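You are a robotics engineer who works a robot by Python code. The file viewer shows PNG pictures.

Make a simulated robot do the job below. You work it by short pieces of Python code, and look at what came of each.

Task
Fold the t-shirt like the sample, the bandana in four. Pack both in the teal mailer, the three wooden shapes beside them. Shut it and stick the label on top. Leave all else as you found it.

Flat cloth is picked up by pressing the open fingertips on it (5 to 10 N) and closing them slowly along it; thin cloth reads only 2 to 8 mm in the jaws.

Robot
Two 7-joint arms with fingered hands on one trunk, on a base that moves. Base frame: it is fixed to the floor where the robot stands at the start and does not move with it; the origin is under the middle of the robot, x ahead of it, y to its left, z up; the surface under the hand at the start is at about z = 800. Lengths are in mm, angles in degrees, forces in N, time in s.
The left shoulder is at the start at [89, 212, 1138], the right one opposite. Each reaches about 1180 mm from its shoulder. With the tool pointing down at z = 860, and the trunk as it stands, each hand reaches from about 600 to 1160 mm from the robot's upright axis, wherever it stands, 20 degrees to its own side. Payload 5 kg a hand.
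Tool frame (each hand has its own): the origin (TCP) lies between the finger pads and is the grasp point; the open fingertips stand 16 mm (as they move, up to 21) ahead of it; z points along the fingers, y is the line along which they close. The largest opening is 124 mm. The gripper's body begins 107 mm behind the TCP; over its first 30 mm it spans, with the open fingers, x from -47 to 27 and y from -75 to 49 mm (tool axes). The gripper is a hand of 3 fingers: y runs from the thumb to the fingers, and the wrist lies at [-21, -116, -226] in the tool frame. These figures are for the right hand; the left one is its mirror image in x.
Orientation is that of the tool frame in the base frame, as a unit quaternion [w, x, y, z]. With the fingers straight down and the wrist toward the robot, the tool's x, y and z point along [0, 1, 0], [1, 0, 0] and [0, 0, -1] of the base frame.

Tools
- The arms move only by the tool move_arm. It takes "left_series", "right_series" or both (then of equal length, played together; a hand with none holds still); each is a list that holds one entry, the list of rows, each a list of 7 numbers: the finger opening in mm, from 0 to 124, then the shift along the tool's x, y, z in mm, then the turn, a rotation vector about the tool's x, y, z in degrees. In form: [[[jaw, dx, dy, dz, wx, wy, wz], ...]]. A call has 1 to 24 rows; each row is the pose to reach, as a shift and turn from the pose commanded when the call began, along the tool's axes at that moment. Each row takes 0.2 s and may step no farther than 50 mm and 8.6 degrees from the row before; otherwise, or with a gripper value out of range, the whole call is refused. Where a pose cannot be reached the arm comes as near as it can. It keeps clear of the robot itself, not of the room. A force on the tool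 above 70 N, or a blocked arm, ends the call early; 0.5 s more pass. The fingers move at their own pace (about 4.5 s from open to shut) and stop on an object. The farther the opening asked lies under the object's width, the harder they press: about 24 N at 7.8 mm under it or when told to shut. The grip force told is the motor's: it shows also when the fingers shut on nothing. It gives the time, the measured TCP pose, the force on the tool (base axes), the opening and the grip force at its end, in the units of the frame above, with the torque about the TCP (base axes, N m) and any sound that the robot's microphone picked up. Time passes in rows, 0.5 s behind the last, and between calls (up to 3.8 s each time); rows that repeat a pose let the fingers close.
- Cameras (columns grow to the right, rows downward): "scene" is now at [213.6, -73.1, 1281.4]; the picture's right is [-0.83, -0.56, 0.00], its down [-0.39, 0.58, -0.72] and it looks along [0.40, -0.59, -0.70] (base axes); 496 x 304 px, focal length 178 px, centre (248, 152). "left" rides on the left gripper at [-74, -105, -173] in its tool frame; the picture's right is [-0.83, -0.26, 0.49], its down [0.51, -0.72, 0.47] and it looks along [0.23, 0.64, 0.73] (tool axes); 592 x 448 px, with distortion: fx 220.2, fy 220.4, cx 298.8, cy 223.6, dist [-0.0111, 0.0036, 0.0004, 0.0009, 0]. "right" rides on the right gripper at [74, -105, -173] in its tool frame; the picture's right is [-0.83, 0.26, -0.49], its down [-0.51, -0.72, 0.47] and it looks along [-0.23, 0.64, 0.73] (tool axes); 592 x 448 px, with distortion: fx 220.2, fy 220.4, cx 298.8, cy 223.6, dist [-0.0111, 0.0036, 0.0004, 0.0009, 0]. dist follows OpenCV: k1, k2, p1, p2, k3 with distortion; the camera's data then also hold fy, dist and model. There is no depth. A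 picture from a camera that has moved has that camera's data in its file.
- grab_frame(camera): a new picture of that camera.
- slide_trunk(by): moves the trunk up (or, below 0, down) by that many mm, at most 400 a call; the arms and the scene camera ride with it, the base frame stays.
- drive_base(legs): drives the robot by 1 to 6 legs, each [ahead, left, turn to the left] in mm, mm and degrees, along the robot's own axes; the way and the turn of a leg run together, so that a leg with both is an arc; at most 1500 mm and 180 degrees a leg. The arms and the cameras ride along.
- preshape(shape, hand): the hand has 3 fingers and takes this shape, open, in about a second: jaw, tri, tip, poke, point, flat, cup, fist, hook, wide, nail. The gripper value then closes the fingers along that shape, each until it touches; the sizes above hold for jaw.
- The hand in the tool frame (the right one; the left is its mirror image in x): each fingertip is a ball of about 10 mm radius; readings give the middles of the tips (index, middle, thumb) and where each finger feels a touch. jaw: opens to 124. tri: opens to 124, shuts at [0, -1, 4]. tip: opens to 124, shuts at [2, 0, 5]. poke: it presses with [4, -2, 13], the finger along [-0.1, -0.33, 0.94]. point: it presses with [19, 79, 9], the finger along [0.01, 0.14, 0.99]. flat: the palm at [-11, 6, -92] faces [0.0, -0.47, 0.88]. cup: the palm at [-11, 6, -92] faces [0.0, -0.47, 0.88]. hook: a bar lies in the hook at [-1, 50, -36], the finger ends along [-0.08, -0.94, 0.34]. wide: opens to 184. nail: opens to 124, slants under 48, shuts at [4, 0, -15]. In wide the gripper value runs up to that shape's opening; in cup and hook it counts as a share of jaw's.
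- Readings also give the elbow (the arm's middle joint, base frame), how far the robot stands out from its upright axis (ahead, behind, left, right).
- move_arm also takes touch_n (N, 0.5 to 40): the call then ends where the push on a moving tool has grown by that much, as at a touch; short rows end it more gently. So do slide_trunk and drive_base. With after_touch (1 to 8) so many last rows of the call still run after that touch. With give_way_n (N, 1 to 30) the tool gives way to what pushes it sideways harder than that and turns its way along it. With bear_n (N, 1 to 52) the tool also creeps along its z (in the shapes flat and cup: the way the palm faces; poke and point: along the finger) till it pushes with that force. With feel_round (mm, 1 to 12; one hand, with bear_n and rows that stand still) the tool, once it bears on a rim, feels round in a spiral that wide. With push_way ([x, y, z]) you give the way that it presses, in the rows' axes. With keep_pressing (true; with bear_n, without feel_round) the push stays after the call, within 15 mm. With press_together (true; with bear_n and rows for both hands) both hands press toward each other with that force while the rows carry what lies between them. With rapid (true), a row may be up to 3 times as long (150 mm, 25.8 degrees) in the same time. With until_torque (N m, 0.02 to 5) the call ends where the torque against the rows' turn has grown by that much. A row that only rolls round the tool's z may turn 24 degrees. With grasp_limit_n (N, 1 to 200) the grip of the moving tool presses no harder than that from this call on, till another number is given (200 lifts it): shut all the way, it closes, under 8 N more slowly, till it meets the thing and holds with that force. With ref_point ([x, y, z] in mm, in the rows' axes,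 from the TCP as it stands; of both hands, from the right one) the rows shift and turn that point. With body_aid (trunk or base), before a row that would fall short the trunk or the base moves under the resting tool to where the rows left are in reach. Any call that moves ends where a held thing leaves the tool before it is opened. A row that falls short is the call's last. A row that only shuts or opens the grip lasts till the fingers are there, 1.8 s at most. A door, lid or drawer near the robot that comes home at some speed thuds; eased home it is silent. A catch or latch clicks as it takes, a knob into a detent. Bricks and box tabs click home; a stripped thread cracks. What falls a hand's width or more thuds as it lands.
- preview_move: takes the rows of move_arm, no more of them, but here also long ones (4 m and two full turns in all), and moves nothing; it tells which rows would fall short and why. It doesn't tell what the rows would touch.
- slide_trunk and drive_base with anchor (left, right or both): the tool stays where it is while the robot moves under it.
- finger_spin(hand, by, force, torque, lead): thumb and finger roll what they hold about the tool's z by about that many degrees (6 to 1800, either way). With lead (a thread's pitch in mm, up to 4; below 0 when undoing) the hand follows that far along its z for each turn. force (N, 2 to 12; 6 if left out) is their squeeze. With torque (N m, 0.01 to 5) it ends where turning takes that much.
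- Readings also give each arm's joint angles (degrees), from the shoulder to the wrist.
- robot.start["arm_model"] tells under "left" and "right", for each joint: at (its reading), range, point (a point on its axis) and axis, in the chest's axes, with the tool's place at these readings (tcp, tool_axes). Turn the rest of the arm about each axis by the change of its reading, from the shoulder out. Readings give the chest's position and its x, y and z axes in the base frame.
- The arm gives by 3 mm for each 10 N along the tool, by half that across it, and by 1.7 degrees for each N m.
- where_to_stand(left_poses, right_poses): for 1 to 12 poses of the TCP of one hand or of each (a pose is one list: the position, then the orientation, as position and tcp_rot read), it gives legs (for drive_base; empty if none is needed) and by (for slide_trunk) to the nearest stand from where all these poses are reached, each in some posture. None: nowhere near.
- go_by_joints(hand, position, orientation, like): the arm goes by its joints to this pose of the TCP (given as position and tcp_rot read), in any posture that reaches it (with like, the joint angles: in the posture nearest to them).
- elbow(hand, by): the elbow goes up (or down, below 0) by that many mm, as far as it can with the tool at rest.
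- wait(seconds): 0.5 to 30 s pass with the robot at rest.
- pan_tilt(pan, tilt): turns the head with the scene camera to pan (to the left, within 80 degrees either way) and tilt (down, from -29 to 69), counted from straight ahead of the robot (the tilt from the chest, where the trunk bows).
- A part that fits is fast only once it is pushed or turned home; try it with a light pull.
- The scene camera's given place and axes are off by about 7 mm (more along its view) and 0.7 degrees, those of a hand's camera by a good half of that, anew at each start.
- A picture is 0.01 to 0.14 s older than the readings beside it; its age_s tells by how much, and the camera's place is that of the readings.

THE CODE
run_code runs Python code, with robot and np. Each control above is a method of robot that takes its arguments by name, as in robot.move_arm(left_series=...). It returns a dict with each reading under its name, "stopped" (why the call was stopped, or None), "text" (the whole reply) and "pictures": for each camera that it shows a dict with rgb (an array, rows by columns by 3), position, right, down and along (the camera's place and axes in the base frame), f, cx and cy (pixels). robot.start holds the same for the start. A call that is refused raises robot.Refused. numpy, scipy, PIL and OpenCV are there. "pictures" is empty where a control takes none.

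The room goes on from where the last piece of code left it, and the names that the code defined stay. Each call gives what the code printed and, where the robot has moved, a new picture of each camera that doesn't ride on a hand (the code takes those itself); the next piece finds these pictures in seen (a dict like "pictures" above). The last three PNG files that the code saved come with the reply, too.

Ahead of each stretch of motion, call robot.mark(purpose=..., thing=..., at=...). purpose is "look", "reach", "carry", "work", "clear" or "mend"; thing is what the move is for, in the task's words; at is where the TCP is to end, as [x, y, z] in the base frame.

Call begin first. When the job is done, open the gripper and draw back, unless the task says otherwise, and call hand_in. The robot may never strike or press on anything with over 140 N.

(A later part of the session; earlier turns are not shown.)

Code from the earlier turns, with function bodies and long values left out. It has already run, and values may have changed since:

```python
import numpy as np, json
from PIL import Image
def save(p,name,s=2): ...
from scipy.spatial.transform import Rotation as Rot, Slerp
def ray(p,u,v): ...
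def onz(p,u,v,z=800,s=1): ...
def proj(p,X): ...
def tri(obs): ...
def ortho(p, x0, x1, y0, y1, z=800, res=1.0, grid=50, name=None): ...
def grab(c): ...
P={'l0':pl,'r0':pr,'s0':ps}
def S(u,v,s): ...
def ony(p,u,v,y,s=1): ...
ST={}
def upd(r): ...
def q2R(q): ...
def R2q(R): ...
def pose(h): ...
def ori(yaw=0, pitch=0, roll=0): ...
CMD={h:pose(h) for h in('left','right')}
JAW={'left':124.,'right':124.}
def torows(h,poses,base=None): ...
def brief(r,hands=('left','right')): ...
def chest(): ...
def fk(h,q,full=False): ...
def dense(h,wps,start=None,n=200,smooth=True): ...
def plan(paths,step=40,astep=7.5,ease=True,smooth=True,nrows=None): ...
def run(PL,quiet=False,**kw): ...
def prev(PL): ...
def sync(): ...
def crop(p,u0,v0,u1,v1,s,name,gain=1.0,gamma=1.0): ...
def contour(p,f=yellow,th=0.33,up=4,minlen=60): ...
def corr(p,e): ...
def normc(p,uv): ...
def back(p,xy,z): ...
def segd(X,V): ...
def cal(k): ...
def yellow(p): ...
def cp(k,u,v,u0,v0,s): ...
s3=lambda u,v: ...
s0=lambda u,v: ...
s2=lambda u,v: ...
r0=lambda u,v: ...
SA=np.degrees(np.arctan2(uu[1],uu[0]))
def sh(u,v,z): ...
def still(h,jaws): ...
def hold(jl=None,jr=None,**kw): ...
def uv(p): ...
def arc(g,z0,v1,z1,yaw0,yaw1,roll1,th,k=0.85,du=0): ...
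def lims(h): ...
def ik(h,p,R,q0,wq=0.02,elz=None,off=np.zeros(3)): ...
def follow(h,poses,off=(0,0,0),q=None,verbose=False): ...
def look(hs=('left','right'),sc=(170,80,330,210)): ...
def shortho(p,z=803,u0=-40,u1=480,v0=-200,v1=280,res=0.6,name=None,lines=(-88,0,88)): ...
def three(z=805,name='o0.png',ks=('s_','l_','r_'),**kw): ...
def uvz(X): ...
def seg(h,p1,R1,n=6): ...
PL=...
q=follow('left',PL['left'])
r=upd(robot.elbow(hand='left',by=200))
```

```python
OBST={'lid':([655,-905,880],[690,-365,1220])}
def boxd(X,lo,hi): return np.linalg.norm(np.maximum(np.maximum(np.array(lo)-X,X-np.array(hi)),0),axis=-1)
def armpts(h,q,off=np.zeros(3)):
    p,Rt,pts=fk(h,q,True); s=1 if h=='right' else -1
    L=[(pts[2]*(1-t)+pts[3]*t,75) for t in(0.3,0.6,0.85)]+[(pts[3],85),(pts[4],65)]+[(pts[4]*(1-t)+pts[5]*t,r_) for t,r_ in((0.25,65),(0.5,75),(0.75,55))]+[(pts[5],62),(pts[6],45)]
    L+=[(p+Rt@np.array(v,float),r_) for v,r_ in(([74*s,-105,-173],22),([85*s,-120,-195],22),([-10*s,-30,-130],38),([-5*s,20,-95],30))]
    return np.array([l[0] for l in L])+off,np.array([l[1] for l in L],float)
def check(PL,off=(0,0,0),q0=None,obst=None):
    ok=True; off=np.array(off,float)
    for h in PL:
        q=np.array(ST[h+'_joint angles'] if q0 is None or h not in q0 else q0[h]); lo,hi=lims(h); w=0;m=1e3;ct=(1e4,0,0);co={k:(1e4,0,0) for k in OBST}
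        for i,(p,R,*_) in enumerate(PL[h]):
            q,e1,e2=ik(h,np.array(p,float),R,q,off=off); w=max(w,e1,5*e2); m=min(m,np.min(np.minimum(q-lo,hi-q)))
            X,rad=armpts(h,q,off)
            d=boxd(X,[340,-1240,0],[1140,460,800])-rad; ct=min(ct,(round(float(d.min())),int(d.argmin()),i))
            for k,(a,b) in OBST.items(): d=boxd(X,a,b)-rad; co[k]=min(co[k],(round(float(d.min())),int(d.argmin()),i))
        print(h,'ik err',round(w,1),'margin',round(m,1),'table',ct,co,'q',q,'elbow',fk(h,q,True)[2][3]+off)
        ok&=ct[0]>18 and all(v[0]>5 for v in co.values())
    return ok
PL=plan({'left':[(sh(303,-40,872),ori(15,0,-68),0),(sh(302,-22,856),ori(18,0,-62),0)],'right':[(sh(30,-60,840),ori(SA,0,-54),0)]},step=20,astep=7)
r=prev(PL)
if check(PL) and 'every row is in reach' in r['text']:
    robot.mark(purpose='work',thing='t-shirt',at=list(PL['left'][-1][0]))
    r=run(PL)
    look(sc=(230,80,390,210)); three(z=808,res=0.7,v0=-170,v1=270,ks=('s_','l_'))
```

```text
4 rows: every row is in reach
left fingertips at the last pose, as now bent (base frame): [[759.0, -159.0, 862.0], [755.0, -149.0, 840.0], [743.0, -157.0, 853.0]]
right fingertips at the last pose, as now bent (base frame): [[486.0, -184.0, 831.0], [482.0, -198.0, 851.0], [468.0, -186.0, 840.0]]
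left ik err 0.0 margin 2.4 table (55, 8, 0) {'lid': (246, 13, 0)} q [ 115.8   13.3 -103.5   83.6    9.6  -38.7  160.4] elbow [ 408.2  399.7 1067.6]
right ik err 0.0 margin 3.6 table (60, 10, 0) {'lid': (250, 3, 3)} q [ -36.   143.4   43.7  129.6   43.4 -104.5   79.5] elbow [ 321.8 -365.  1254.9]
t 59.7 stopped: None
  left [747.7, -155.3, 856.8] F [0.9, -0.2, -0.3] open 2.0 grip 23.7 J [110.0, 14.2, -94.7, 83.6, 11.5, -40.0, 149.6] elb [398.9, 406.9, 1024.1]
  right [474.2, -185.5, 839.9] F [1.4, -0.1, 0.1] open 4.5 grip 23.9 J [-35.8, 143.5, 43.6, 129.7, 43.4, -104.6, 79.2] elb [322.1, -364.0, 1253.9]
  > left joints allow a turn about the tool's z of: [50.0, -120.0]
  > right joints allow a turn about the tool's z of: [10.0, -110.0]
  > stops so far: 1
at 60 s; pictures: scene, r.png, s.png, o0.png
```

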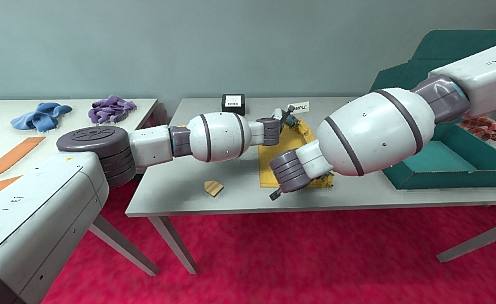

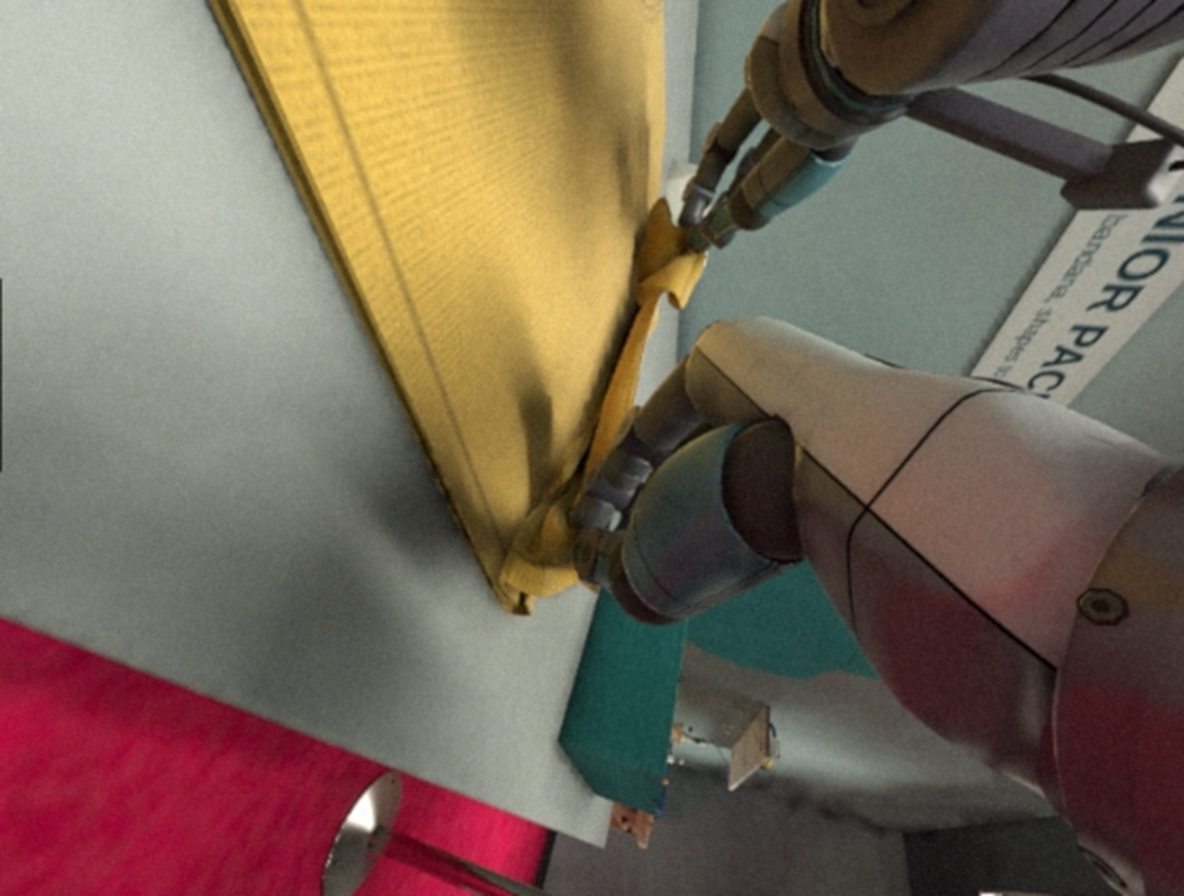

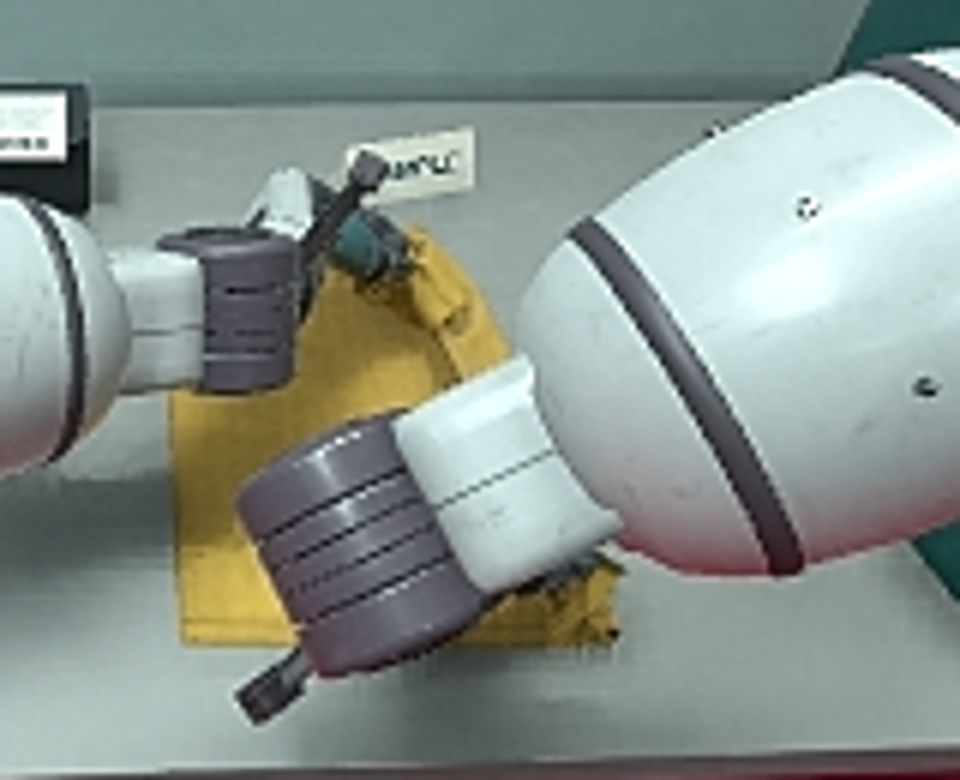

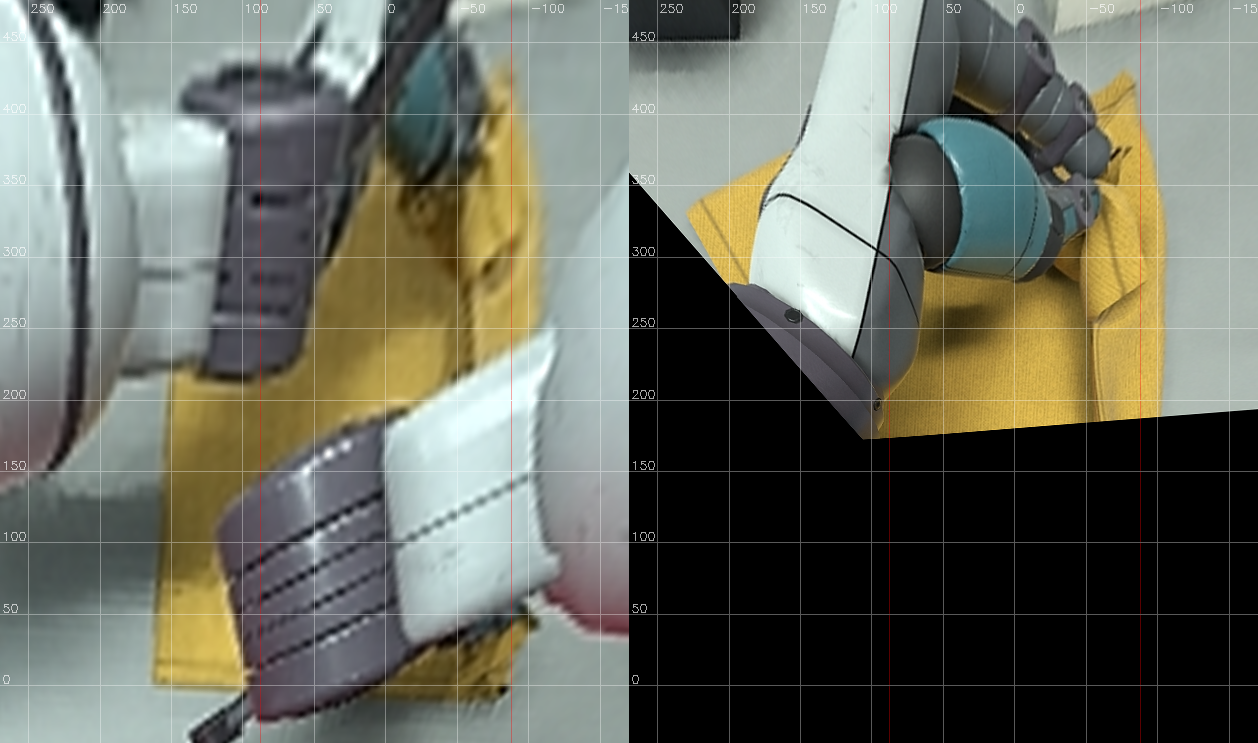

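```python
robot.mark(purpose='clear',thing='t-shirt',at=list(sh(250,120,930)))
A={'left':[(sh(305,-18,856),ori(18,0,-62),10),(sh(308,-12,856),ori(18,0,-62),20),(sh(310,-4,856),ori(18,0,-61),28),(sh(312,6,857),ori(18,0,-60),34),(sh(312,20,860),ori(18,0,-58),36)],
   'right':[(sh(30,-58,840),ori(SA,0,-54),10),(sh(30,-56,840),ori(SA,0,-53),20),(sh(30,-52,840),ori(SA,0,-52),28),(sh(30,-46,841),ori(SA,0,-50),34),(sh(30,-36,845),ori(SA,0,-47),36)]}
sv=dict(CMD),dict(JAW)
for h in A: CMD[h]=A[h][-1][:2]; JAW[h]=36
B=plan({'left':[(sh(290,70,890),ori(10,0,-40),36),(sh(230,130,940),ori(0,0,-10),36)],'right':[(sh(25,-15,880),ori(SA,0,-30),36),(sh(20,-60,960),ori(SA,0,0),36)]},step=35,astep=7.5,ease=False)
CMD.update(sv[0]); JAW.update(sv[1])
PL={h:A[h]+B[h] for h in A}
r=prev(PL)
if check(PL) and 'every row is in reach' in r['text']:
    r=run(PL)
    look(sc=(230,80,390,210)); three(z=808,res=0.7,v0=-170,v1=270,ks=('s_','r_'))
```

```text
12 rows: every row is in reach
left fingertips at the last pose, as now bent (base frame): [[690.0, -10.0, 938.0], [690.0, 13.0, 934.0], [676.0, 1.0, 938.0]]
right fingertips at the last pose, as now bent (base frame): [[477.0, -177.0, 956.0], [472.0, -201.0, 957.0], [458.0, -185.0, 959.0]]
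left ik err 0.0 margin 22.2 table (66, 13, 0) {'lid': (274, 10, 0)} q [ 145.    17.6 -115.9   94.4   70.9  -53.8   91.1] elbow [ 379.5  438.  1293.8]
right ik err 0.0 margin 3.5 table (60, 10, 0) {'lid': (214, 13, 11)} q [-23.4 104.9  61.  134.4  64.5 -68.9  66. ] elbow [  77.4 -553.6 1206.8]
t 63.2 stopped: None
  left [680.4, -0.5, 940.4] F [0.2, 0.1, 0.0] open 34.2 grip 0.1 J [146.8, 16.9, -118.2, 94.4, 72.2, -52.1, 91.5] elb [376.0, 432.9, 1306.1]
  right [464.9, -184.9, 959.8] F [0.0, 0.7, 0.0] open 34.7 grip 0.0 J [-22.2, 105.1, 59.8, 134.4, 64.7, -68.6, 66.1] elb [77.0, -553.0, 1209.1]
  > left joints allow a turn about the tool's z of: [210.0, -130.0]
  > right joints allow a turn about the tool's z of: [110.0, -230.0]
  > stops so far: 1
at 63 s; pictures: scene, r.png, s.png, o0.png
```

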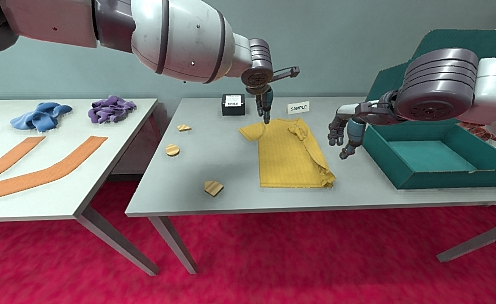

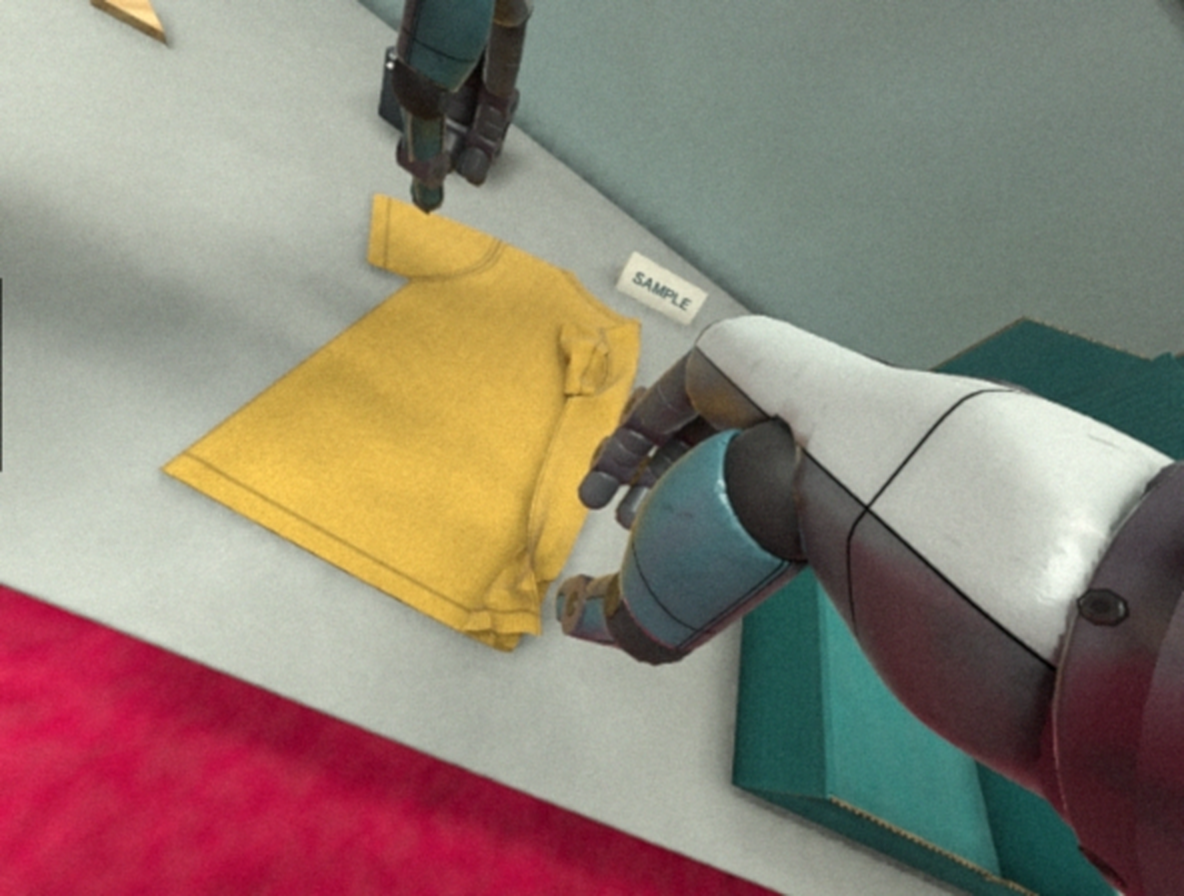

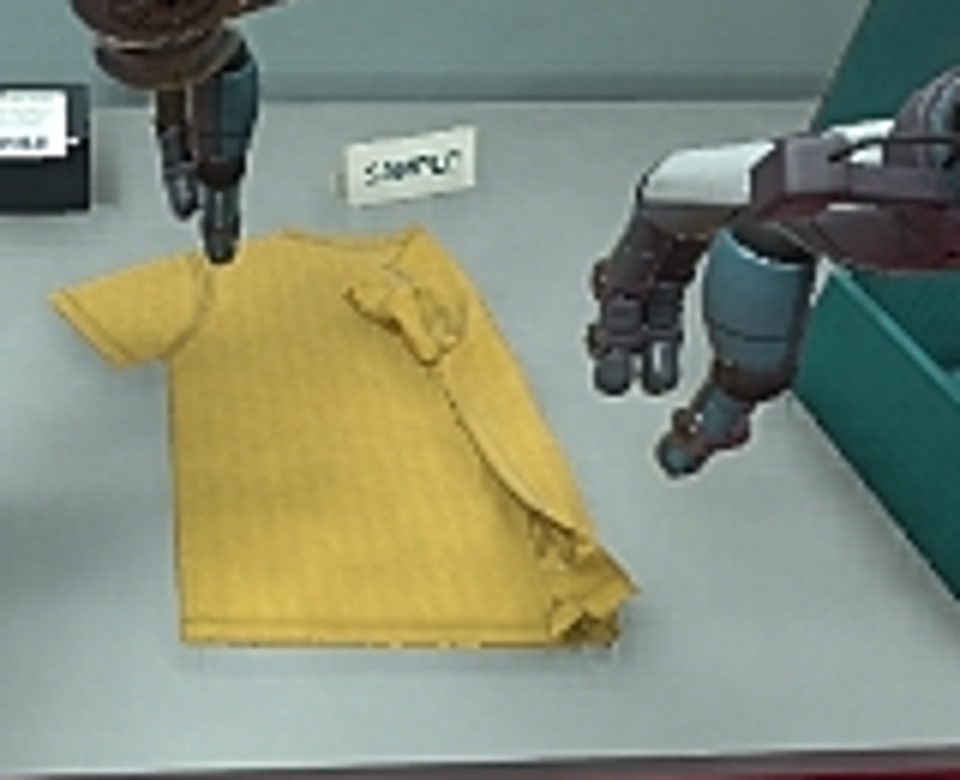

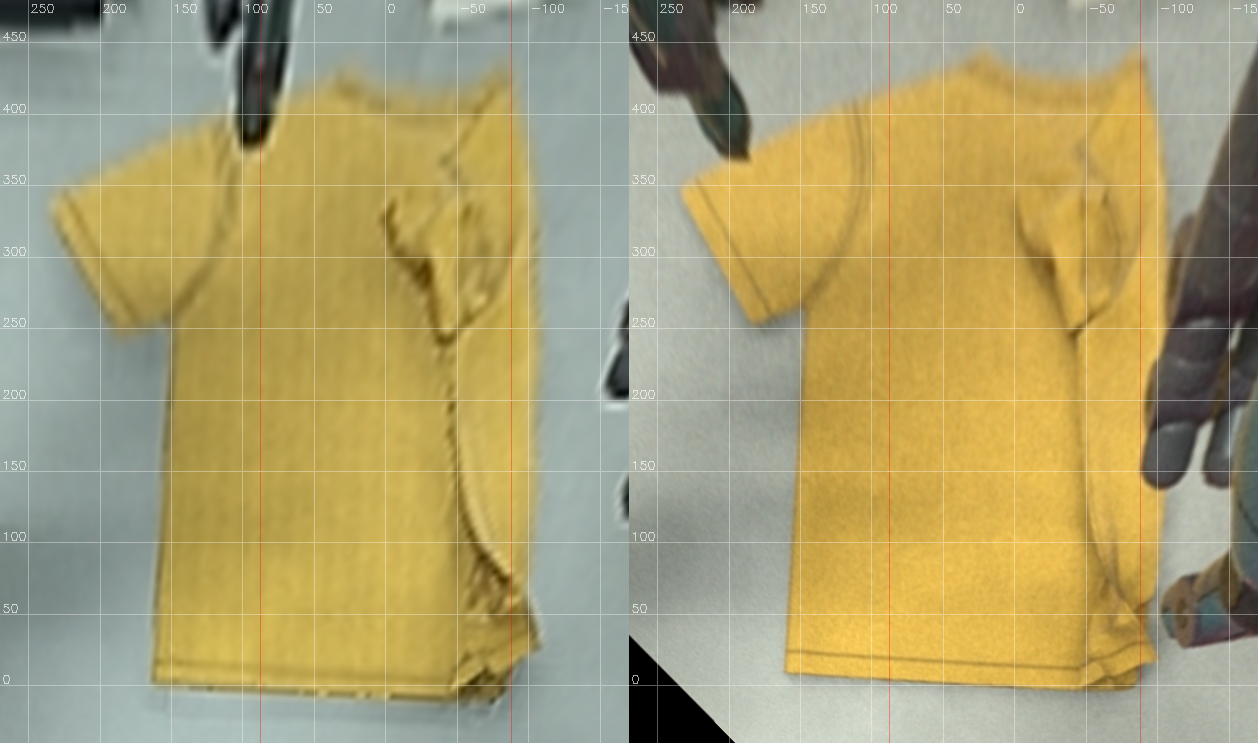

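```python
def grabavg(c,n=4):
    ps=[grab(c) for _ in range(n)]; p=dict(ps[-1]); p['rgb']=np.mean([x['rgb'].astype(float) for x in ps],0).round().astype(np.uint8); return p
P['r_']=grabavg('right'); P['l_']=grabavg('left')
crop(P['r_'],215,240,305,335,10,'a.png',1.1,1.3)
crop(P['r_'],255,140,335,220,11,'b.png',1.1,1.3)
save(P['l_'],'l.png')
```

```text
at 63 s; pictures: a.png, b.png, l.png
```

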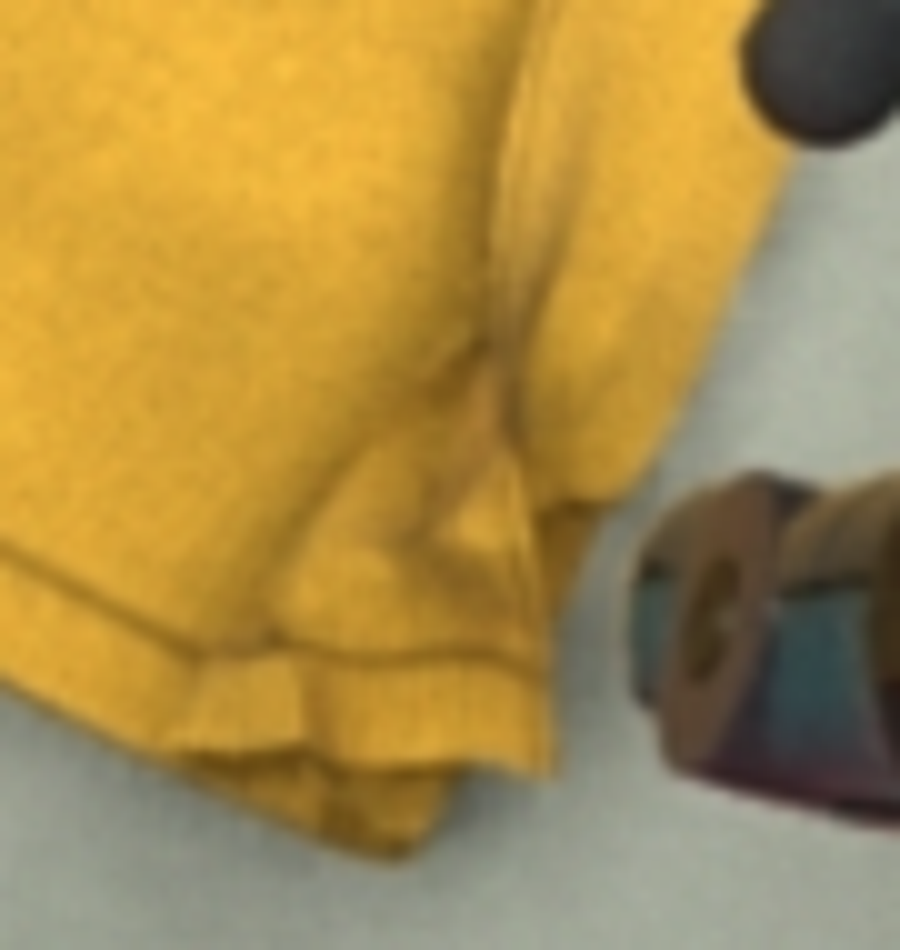

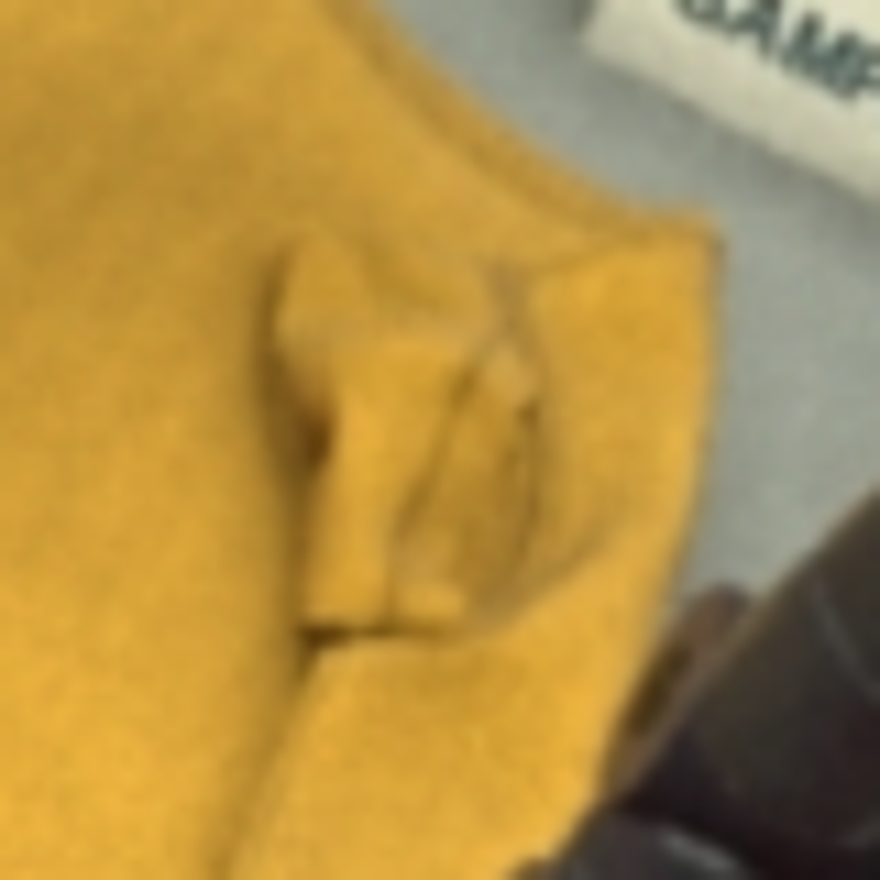

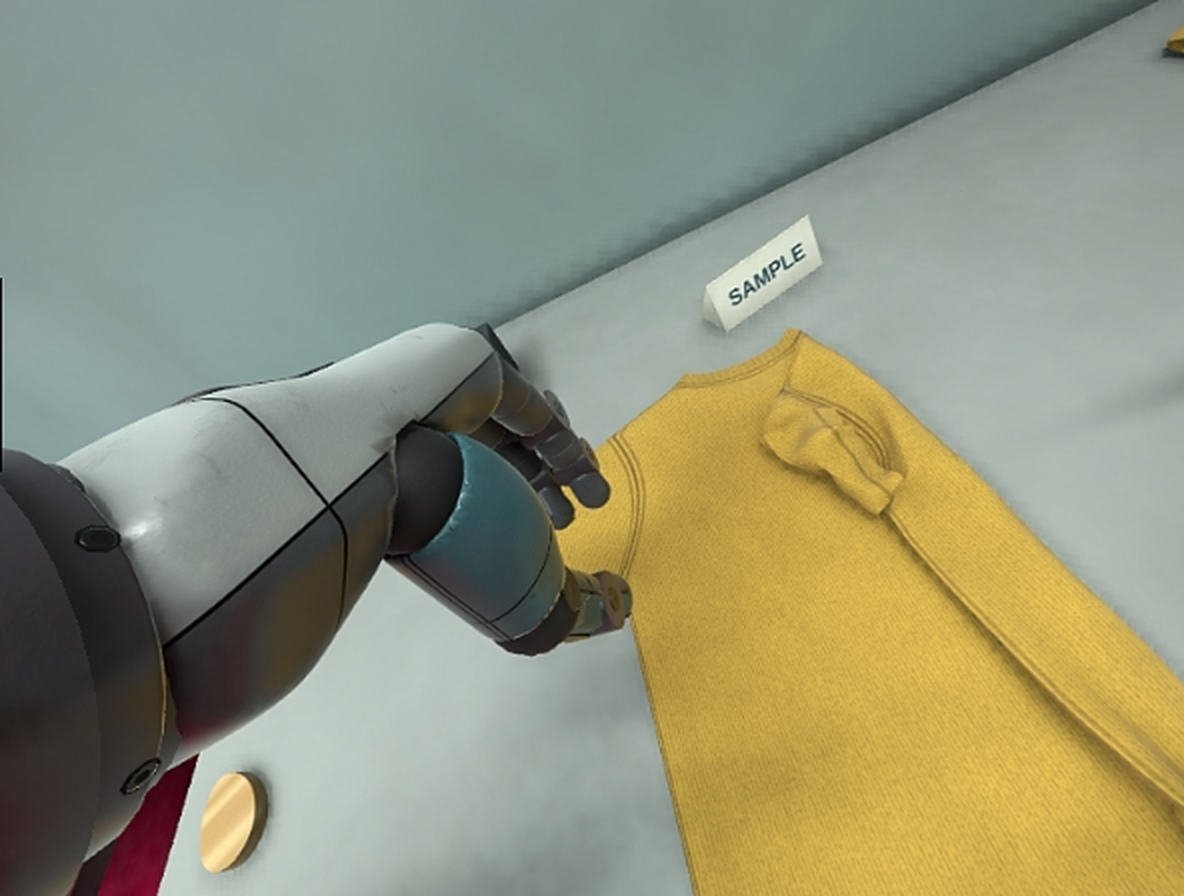

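```python
P['l5']=P['l_'];P['r5']=P['r_'];P['s5']=grabavg('scene')
def enh(p,u0,v0,u1,v1,s,name):
    a=p['rgb'][v0:v1,u0:u1].astype(np.float32); g=a[...,0]*0.5+a[...,1]*0.5
    lo,hi=np.percentile(g,[0.5,99.5]); a=np.clip((a-lo*0.7)/(hi*1.05-lo*0.7),0,1)
    im=Image.fromarray((a*255).astype(np.uint8)); im=im.resize((im.width*s,im.height*s),Image.BICUBIC); im.save(name)
enh(P['l5'],370,160,470,270,10,'a.png'); enh(P['r5'],270,150,325,210,16,'b.png'); enh(P['s5'],305,155,345,195,22,'c.png')
print(cal('l5')['position'],cal('r5')['position'],cal('s5')['position'])
```

```text
[ 573.1  -43.8 1128.3] [ 365.2 -109.  1133.9] [  96.6  111.1 1296.3]
at 63 s; pictures: a.png, b.png, c.png
```

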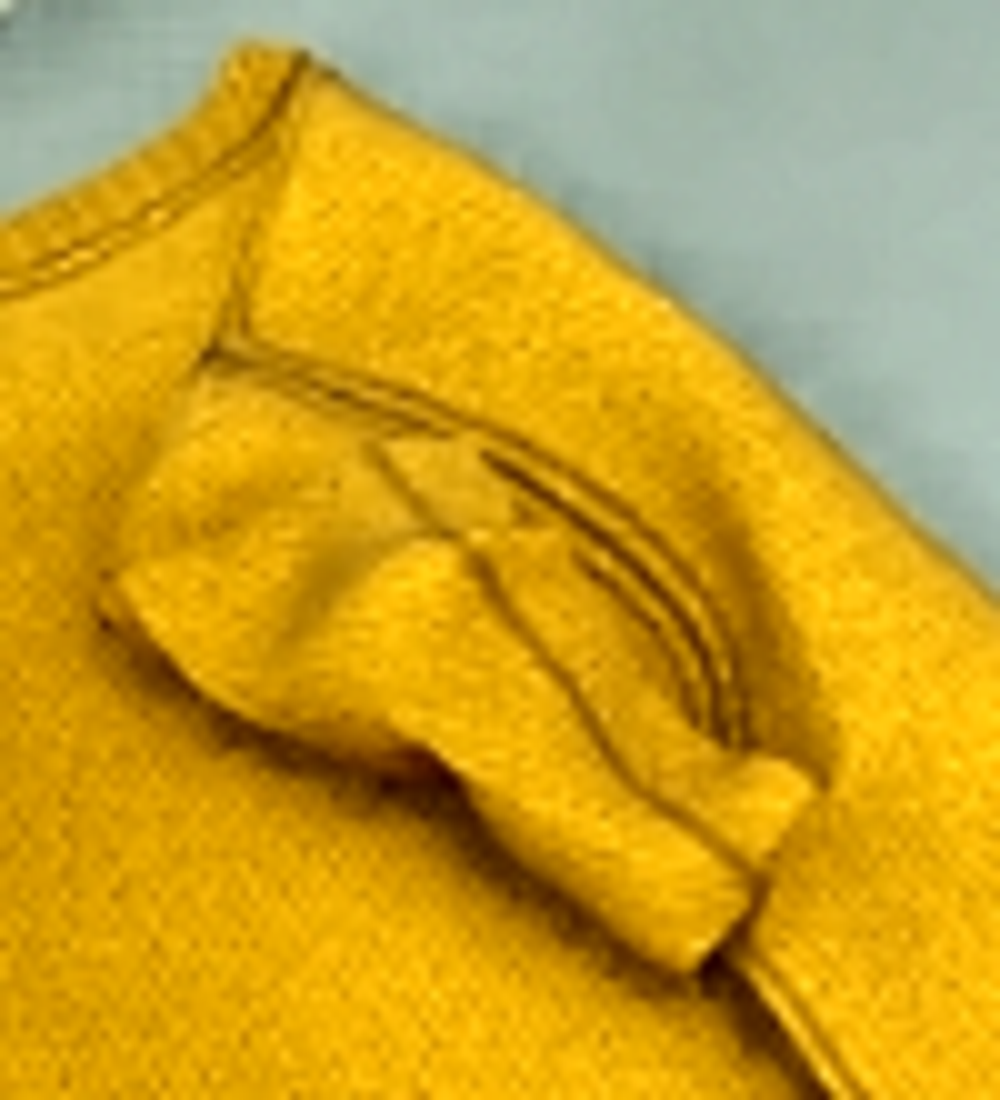

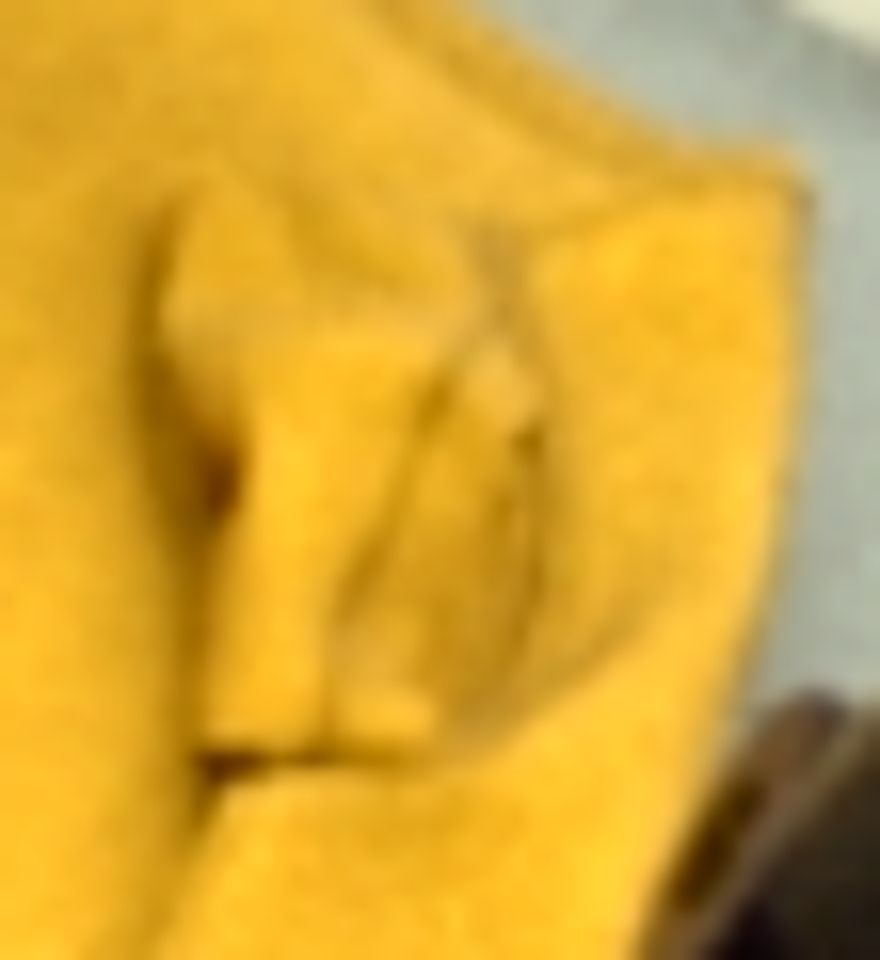

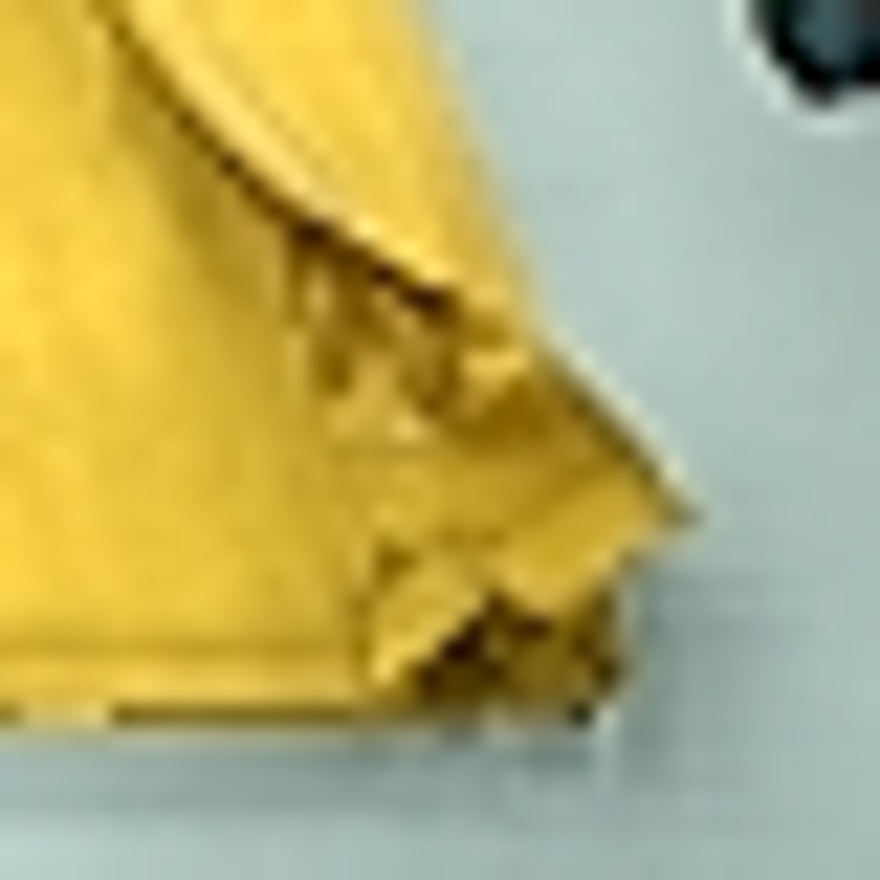

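```python
L=lambda u,v:cp('l5',u,v,370,160,10); Rr=lambda u,v:cp('r5',u,v,270,150,16)
for nm,o in [('collar',[L(305,55),Rr(803,195)]),('seam top',[L(207,355),Rr(470,220)]),('lower corner',[L(825,780),Rr(450,745)]),('hemline low',[L(760,880),Rr(330,750)]),('bend low',[L(690,970),Rr(205,745)]),('peak',[L(460,535),Rr(450,360)]),('bend hi',[L(105,590),Rr(165,290)]),('hem corner',[cp('s5',703,520,305,155,22),cp('r5',553,778,215,240,10)]),('hem foot',[cp('s5',600,718,305,155,22),cp('r5',405,858,215,240,10)]),('hem peak',[cp('s5',490,592,305,155,22),cp('r5',303,745,215,240,10)])]:
    X,e=tri(o); print(nm,uvz(X),np.round(e,1))
rng=np.random.default_rng(1)
def sols(h,p,R,off=(0,0,0),n=14):
    lo,hi=lims(h); out=[]
    for i in range(n):
        q,e1,e2=ik(h,np.array(p,float),R,rng.uniform(lo,hi),wq=0.002,off=np.array(off,float))
        if e1<1 and e2<0.3: out.append(q)
    return out
Rpath=[(sh(25,-80,825),ori(90,0)),(sh(25,-130,845),ori(90,15)),(sh(25,-90,870),ori(90,-15)),(sh(25,-20,830),ori(90,-45))]
Lpath=[(sh(305,-50,825),ori(-92,0)),(sh(310,-180,890),ori(-110,-10)),(sh(310,-100,940),ori(-92,10)),(sh(310,40,835),ori(-70,35))]
def dens(path,n=4):
    out=[path[0]]
    for a,b in zip(path,path[1:]):
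        sl=Slerp([0,1],Rot.concatenate([a[1],b[1]]))
        out+=[(a[0]+(b[0]-a[0])*t,sl(t)) for t in np.arange(1,n+1)/n]
    return out
for off in[(0,0,0),(0,-240,0)]:
    print('off',off)
    check({'right':dens([pose('right')]+Rpath),'left':dens([pose('left')]+Lpath)},off)
    for q in sols('right',*Rpath[0],off,10):
        print(' start',q,end=' '); check({'right':dens(Rpath)},off,{'right':q})
```

```text
collar [422.6 -84.7 814.4] [3.4 3.4]
seam top [369.1 -37.1 811.4] [3.1 3.1]
lower corner [250.3 -61.3 827.5] [3.3 3.3]
hemline low [242.9 -48.2 822.5] [3.2 3.2]
bend low [236.4 -34.7 818. ] [2.6 2.6]
peak [297.4 -37.9 842.5] [2.9 2.9]
bend hi [348.8  -5.4 785. ] [1.4 1.4]
hem corner [ 11.3 -94.5 827.6] [1.2 1.2]
hem foot [  4.4 -89.9 786.6] [0.6 0.6]
hem peak [  3.  -60.3 822.2] [0.7 0.7]
off (0, 0, 0)
right ik err 0.0 margin 9.7 table (53, 13, 16) {'lid': (104, 8, 5)} q [-36.1 134.6  56.  114.9  91.7 -74.1 -24.7] elbow [ 282.  -418.9 1242. ]
left ik err 68.3 margin 0.0 table (71, 12, 16) {'lid': (37, 13, 8)} q [110.5 -12.1 -73.2   2.  145.4 -65.1 -89.7] elbow [ 391.6  190.5 1042.4]
 start [ 68.1  62.  -30.  108.  -78.5  83.8 122.9] right ik err 0.0 margin 0.2 table (53, 13, 12) {'lid': (104, 8, 1)} q [  88.3   44.7  -54.1  114.9 -113.5  114.8  147.7] elbow [ 246.5 -415.   946.4]
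 start [ 88.4  70.5 -58.1 108.  110.6 -71.7 -60.7] right ik err 0.0 margin 11.4 table (53, 13, 12) {'lid': (104, 8, 1)} q [ 102.9   49.7  -72.7  114.9   74.6 -103.6  -28.2] elbow [ 257.7 -441.7 1028.4]
 start [ 67.4  61.4 -28.9 108.  -78.9  84.5 123. ] right ik err 0.0 margin 0.0 table (53, 13, 12) {'lid': (104, 8, 1)} q [  88.1   44.6  -53.7  114.9 -113.7  115.   147.6] elbow [ 246.2 -414.2  944.6]
 start [ -8.4 147.   -2.5 108.   18.3  40.9  52. ] right ik err 0.0 margin 0.0 table (53, 13, 12) {'lid': (104, 8, 1)} q [-20.4 147.   33.3 114.9 -76.6  55.6 152.7] elbow [ 291.4 -342.9 1355. ]
 start [ 69.1  62.8 -31.7 108.  -77.8  82.8 122.7] right ik err 0.0 margin 0.9 table (53, 13, 12) {'lid': (104, 8, 1)} q [  89.1   45.1  -55.1  114.9 -112.9  114.1  148. ] elbow [ 247.2 -417.2  951.2]
 start [148.4 -17.3 131.4 108.   81.9  88.9  10.8] right ik err 70.2 margin 0.0 table (66, 13, 12) {'lid': (104, 8, 1)} q [159.2 -23.  147.  107.9  60.6  51.1  36.5] elbow [ 322.7   70.1 1373.1]
 start [159.4  -4.8 147.  108.   69.4  71.7  15.2] right ik err 70.2 margin 0.0 table (66, 13, 12) {'lid': (104, 8, 1)} q [159.2 -23.  147.  107.9  60.6  51.1  36.5] elbow [ 322.7   70.1 1373.1]
 start [107.4  72.8 -81.4 108.  -63.9  65.4 116.4] right ik err 0.0 margin 17.9 table (53, 13, 12) {'lid': (104, 8, 1)} q [118.1  51.  -91.6 114.9 -99.1  93.3 154.1] elbow [ 267.3 -448.4 1104.9]
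off (0, -240, 0)
right ik err 43.4 margin 0.0 table (64, 13, 16) {'lid': (104, 8, 5)} q [-62.4 147.   90.  112.7  82.  -89.2 -10.1] elbow [ 358.7 -569.5 1093.2]
left ik err 0.0 margin 11.0 table (84, 6, 16) {'lid': (25, 13, 8)} q [ 99.4  36.4 -71.2  73.  133.8 -38.9 -70. ] elbow [315.2 341.1 981.2]
 start [112.5  52.4 -87.3 114.9 -79.   55.2 145.8] right ik err 0.0 margin 0.1 table (53, 13, 12) {'lid': (104, 8, 1)} q [ 125.9   23.  -100.7  105.   -91.7   87.9  171.9] elbow [ 394.5 -493.2 1148.4]
 start [-39.5 132.5  57.6 114.8 -60.8  36.4 136.3] right ik err 43.4 margin 0.0 table (64, 13, 12) {'lid': (104, 8, 1)} q [-62.4 147.   90.  112.7 -98.   89.2 169.9] elbow [ 358.7 -569.5 1093.2]
 start [-25.8 141.7  38.3 114.8 -36.4  25.3 117.5] right ik err 43.4 margin 0.0 table (64, 13, 12) {'lid': (104, 8, 1)} q [-62.4 147.   90.  112.7 -98.   89.2 169.9] elbow [ 358.7 -569.5 1093.2]
 start [  62.2   13.4  -12.2  114.8   63.6 -115.   -41.9] right ik err 0.0 margin 0.0 table (-23, 4, 0) {'lid': (104, 8, 1)} q [  98.3   20.4  -68.1  105.    67.4 -115.   -13.9] elbow [ 361.9 -474.6  952.7]
 start [ 77.   40.1 -41.2 114.8 -96.3  84.3 147.1] right ik err 0.0 margin 0.0 table (48, 3, 9) {'lid': (104, 8, 1)} q [  98.3   20.4  -68.   105.  -112.6  115.   166. ] elbow [ 361.9 -474.5  952.5]
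at 63 s; pictures: none, as the robot has not moved
```

```python
def digit(h,which,jaw):
    s=1 if h=='right' else -1
    if which=='thumb': return np.array([0,-(jaw/2+10.7),2.3])
    if which=='fingers': return np.array([-3.7*s,jaw/2+9.5,4.7])
    if which=='index': return np.array([8.3*s,jaw/2+9.3,4.5])
def at(h,which,X,R,jaw): return (np.array(X,float)-R.apply(digit(h,which,jaw)),R,jaw)
Rh=ori(88,18)
PL=plan({'right':[at('right','thumb',sh(22,-122,875),ori(75,14),56),at('right','thumb',sh(22,-120,823),Rh,60)]})
r=prev(PL)
if check(PL) and 'every row is in reach' in r['text']:
    robot.mark(purpose='mend',thing='t-shirt hem corner',at=list(PL['right'][-1][0]))
    r=run(PL)
    look(('right',),sc=(250,100,390,210))
```

```text
14 rows: every row is in reach
right fingertips at the last pose, as now bent (base frame): [[458.0, -180.0, 842.0], [483.0, -180.0, 842.0], [465.0, -234.0, 825.0]]
right ik err 0.0 margin 10.0 table (104, 13, 13) {'lid': (112, 8, 13)} q [-45.5 104.7  62.2 103.8 147.7 -55.8 -88.1] elbow [  92.3 -553.6 1149.7]
t 66.6 stopped: None
  right [465.5, -207.8, 837.9] F [0.5, 0.2, 0.1] open 59.1 grip 0.1 J [-45.0, 105.0, 61.1, 103.5, 148.3, -55.7, -88.9] elb [93.9, -552.9, 1152.9]
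  > right joints allow a turn about the tool's z of: [50.0, -120.0]
  > stops so far: 1
at 67 s; pictures: scene, r.png, s.png
```

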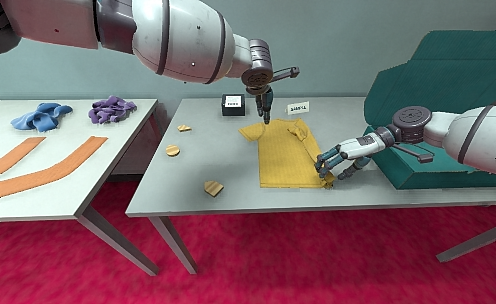

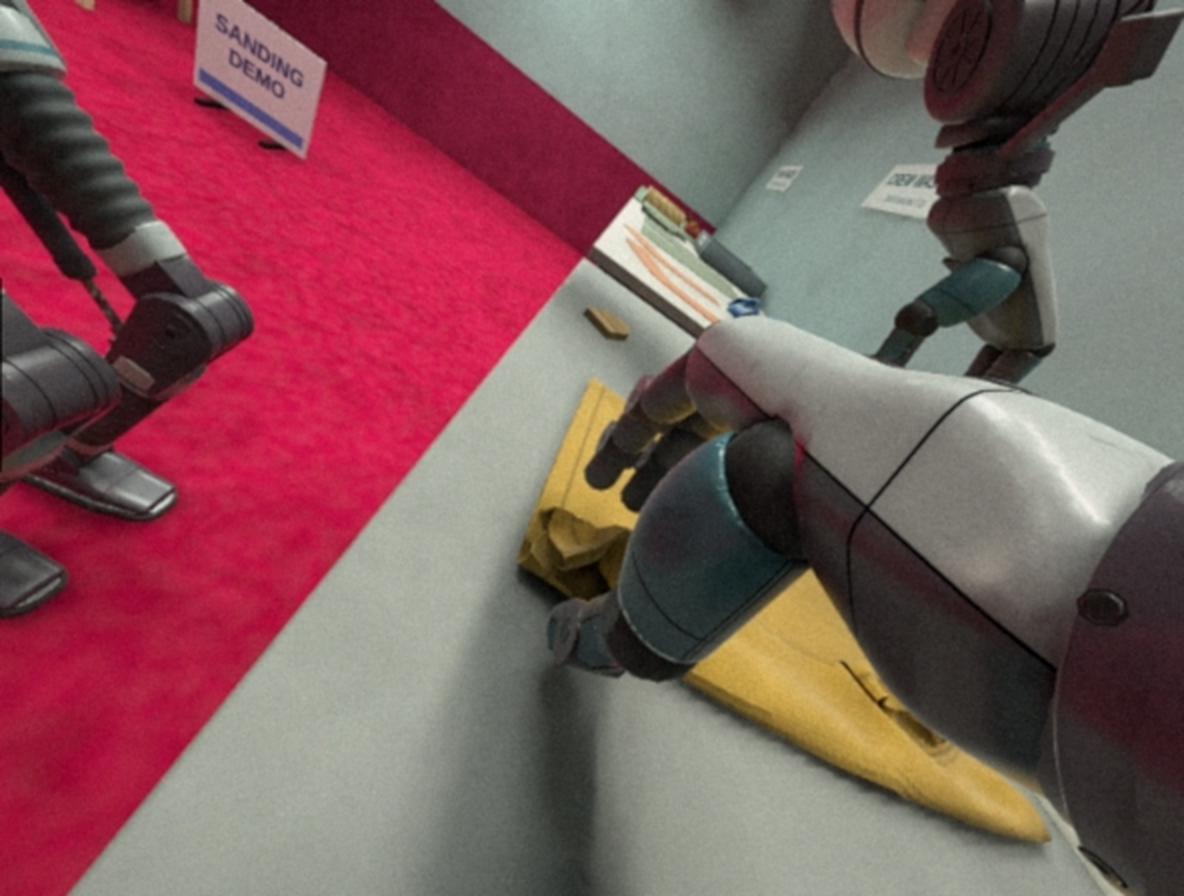

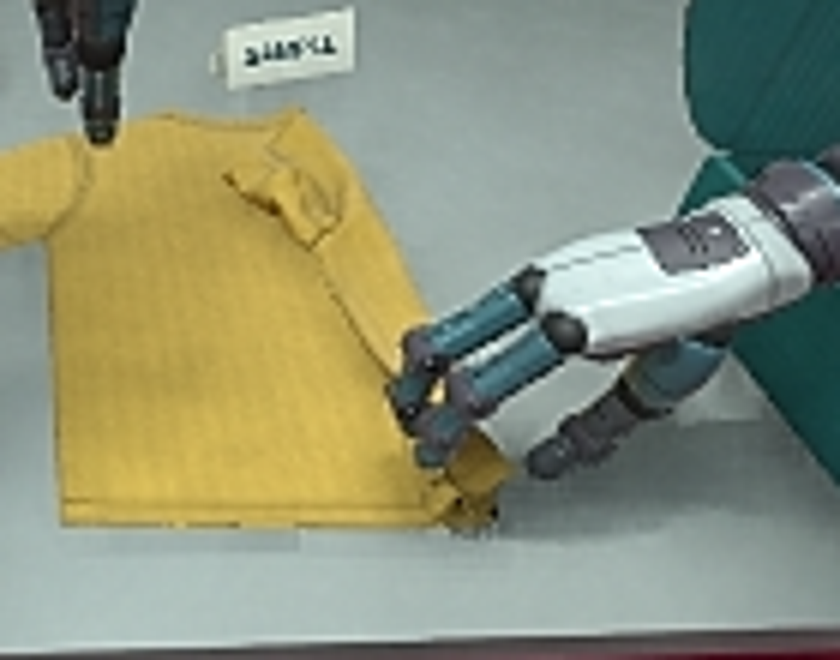

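```python
rows=[at('right','thumb',sh(22,v,823),Rh,j) for v,j in [(-112,55),(-104,50),(-97,44),(-92,38),(-88,32),(-86,26),(-85,20),(-85,14),(-85,8),(-85,2),(-85,0),(-85,0)]]
r=run({'right':rows}); print(r['right_fingertips'])
look(('right',),sc=(250,100,390,210)); crop(P['r_'],220,200,380,350,6,'r.png',1.5,0.9)
```

```text
t 69.4 stopped: None
  right [465.7, -201.3, 828.6] F [-0.2, 0.0, 0.6] open 0.0 grip 0.1 J [-45.5, 105.6, 60.6, 103.8, 148.4, -54.4, -89.3] elb [97.9, -552.1, 1152.1]
  > right joints allow a turn about the tool's z of: [50.0, -120.0]
  > stops so far: 1
[[8.9, 8.8, 4.9], [-16.6, 3.0, 6.9], [0.7, -11.6, 3.4]]
at 71 s; pictures: scene, s.png, r.png
```

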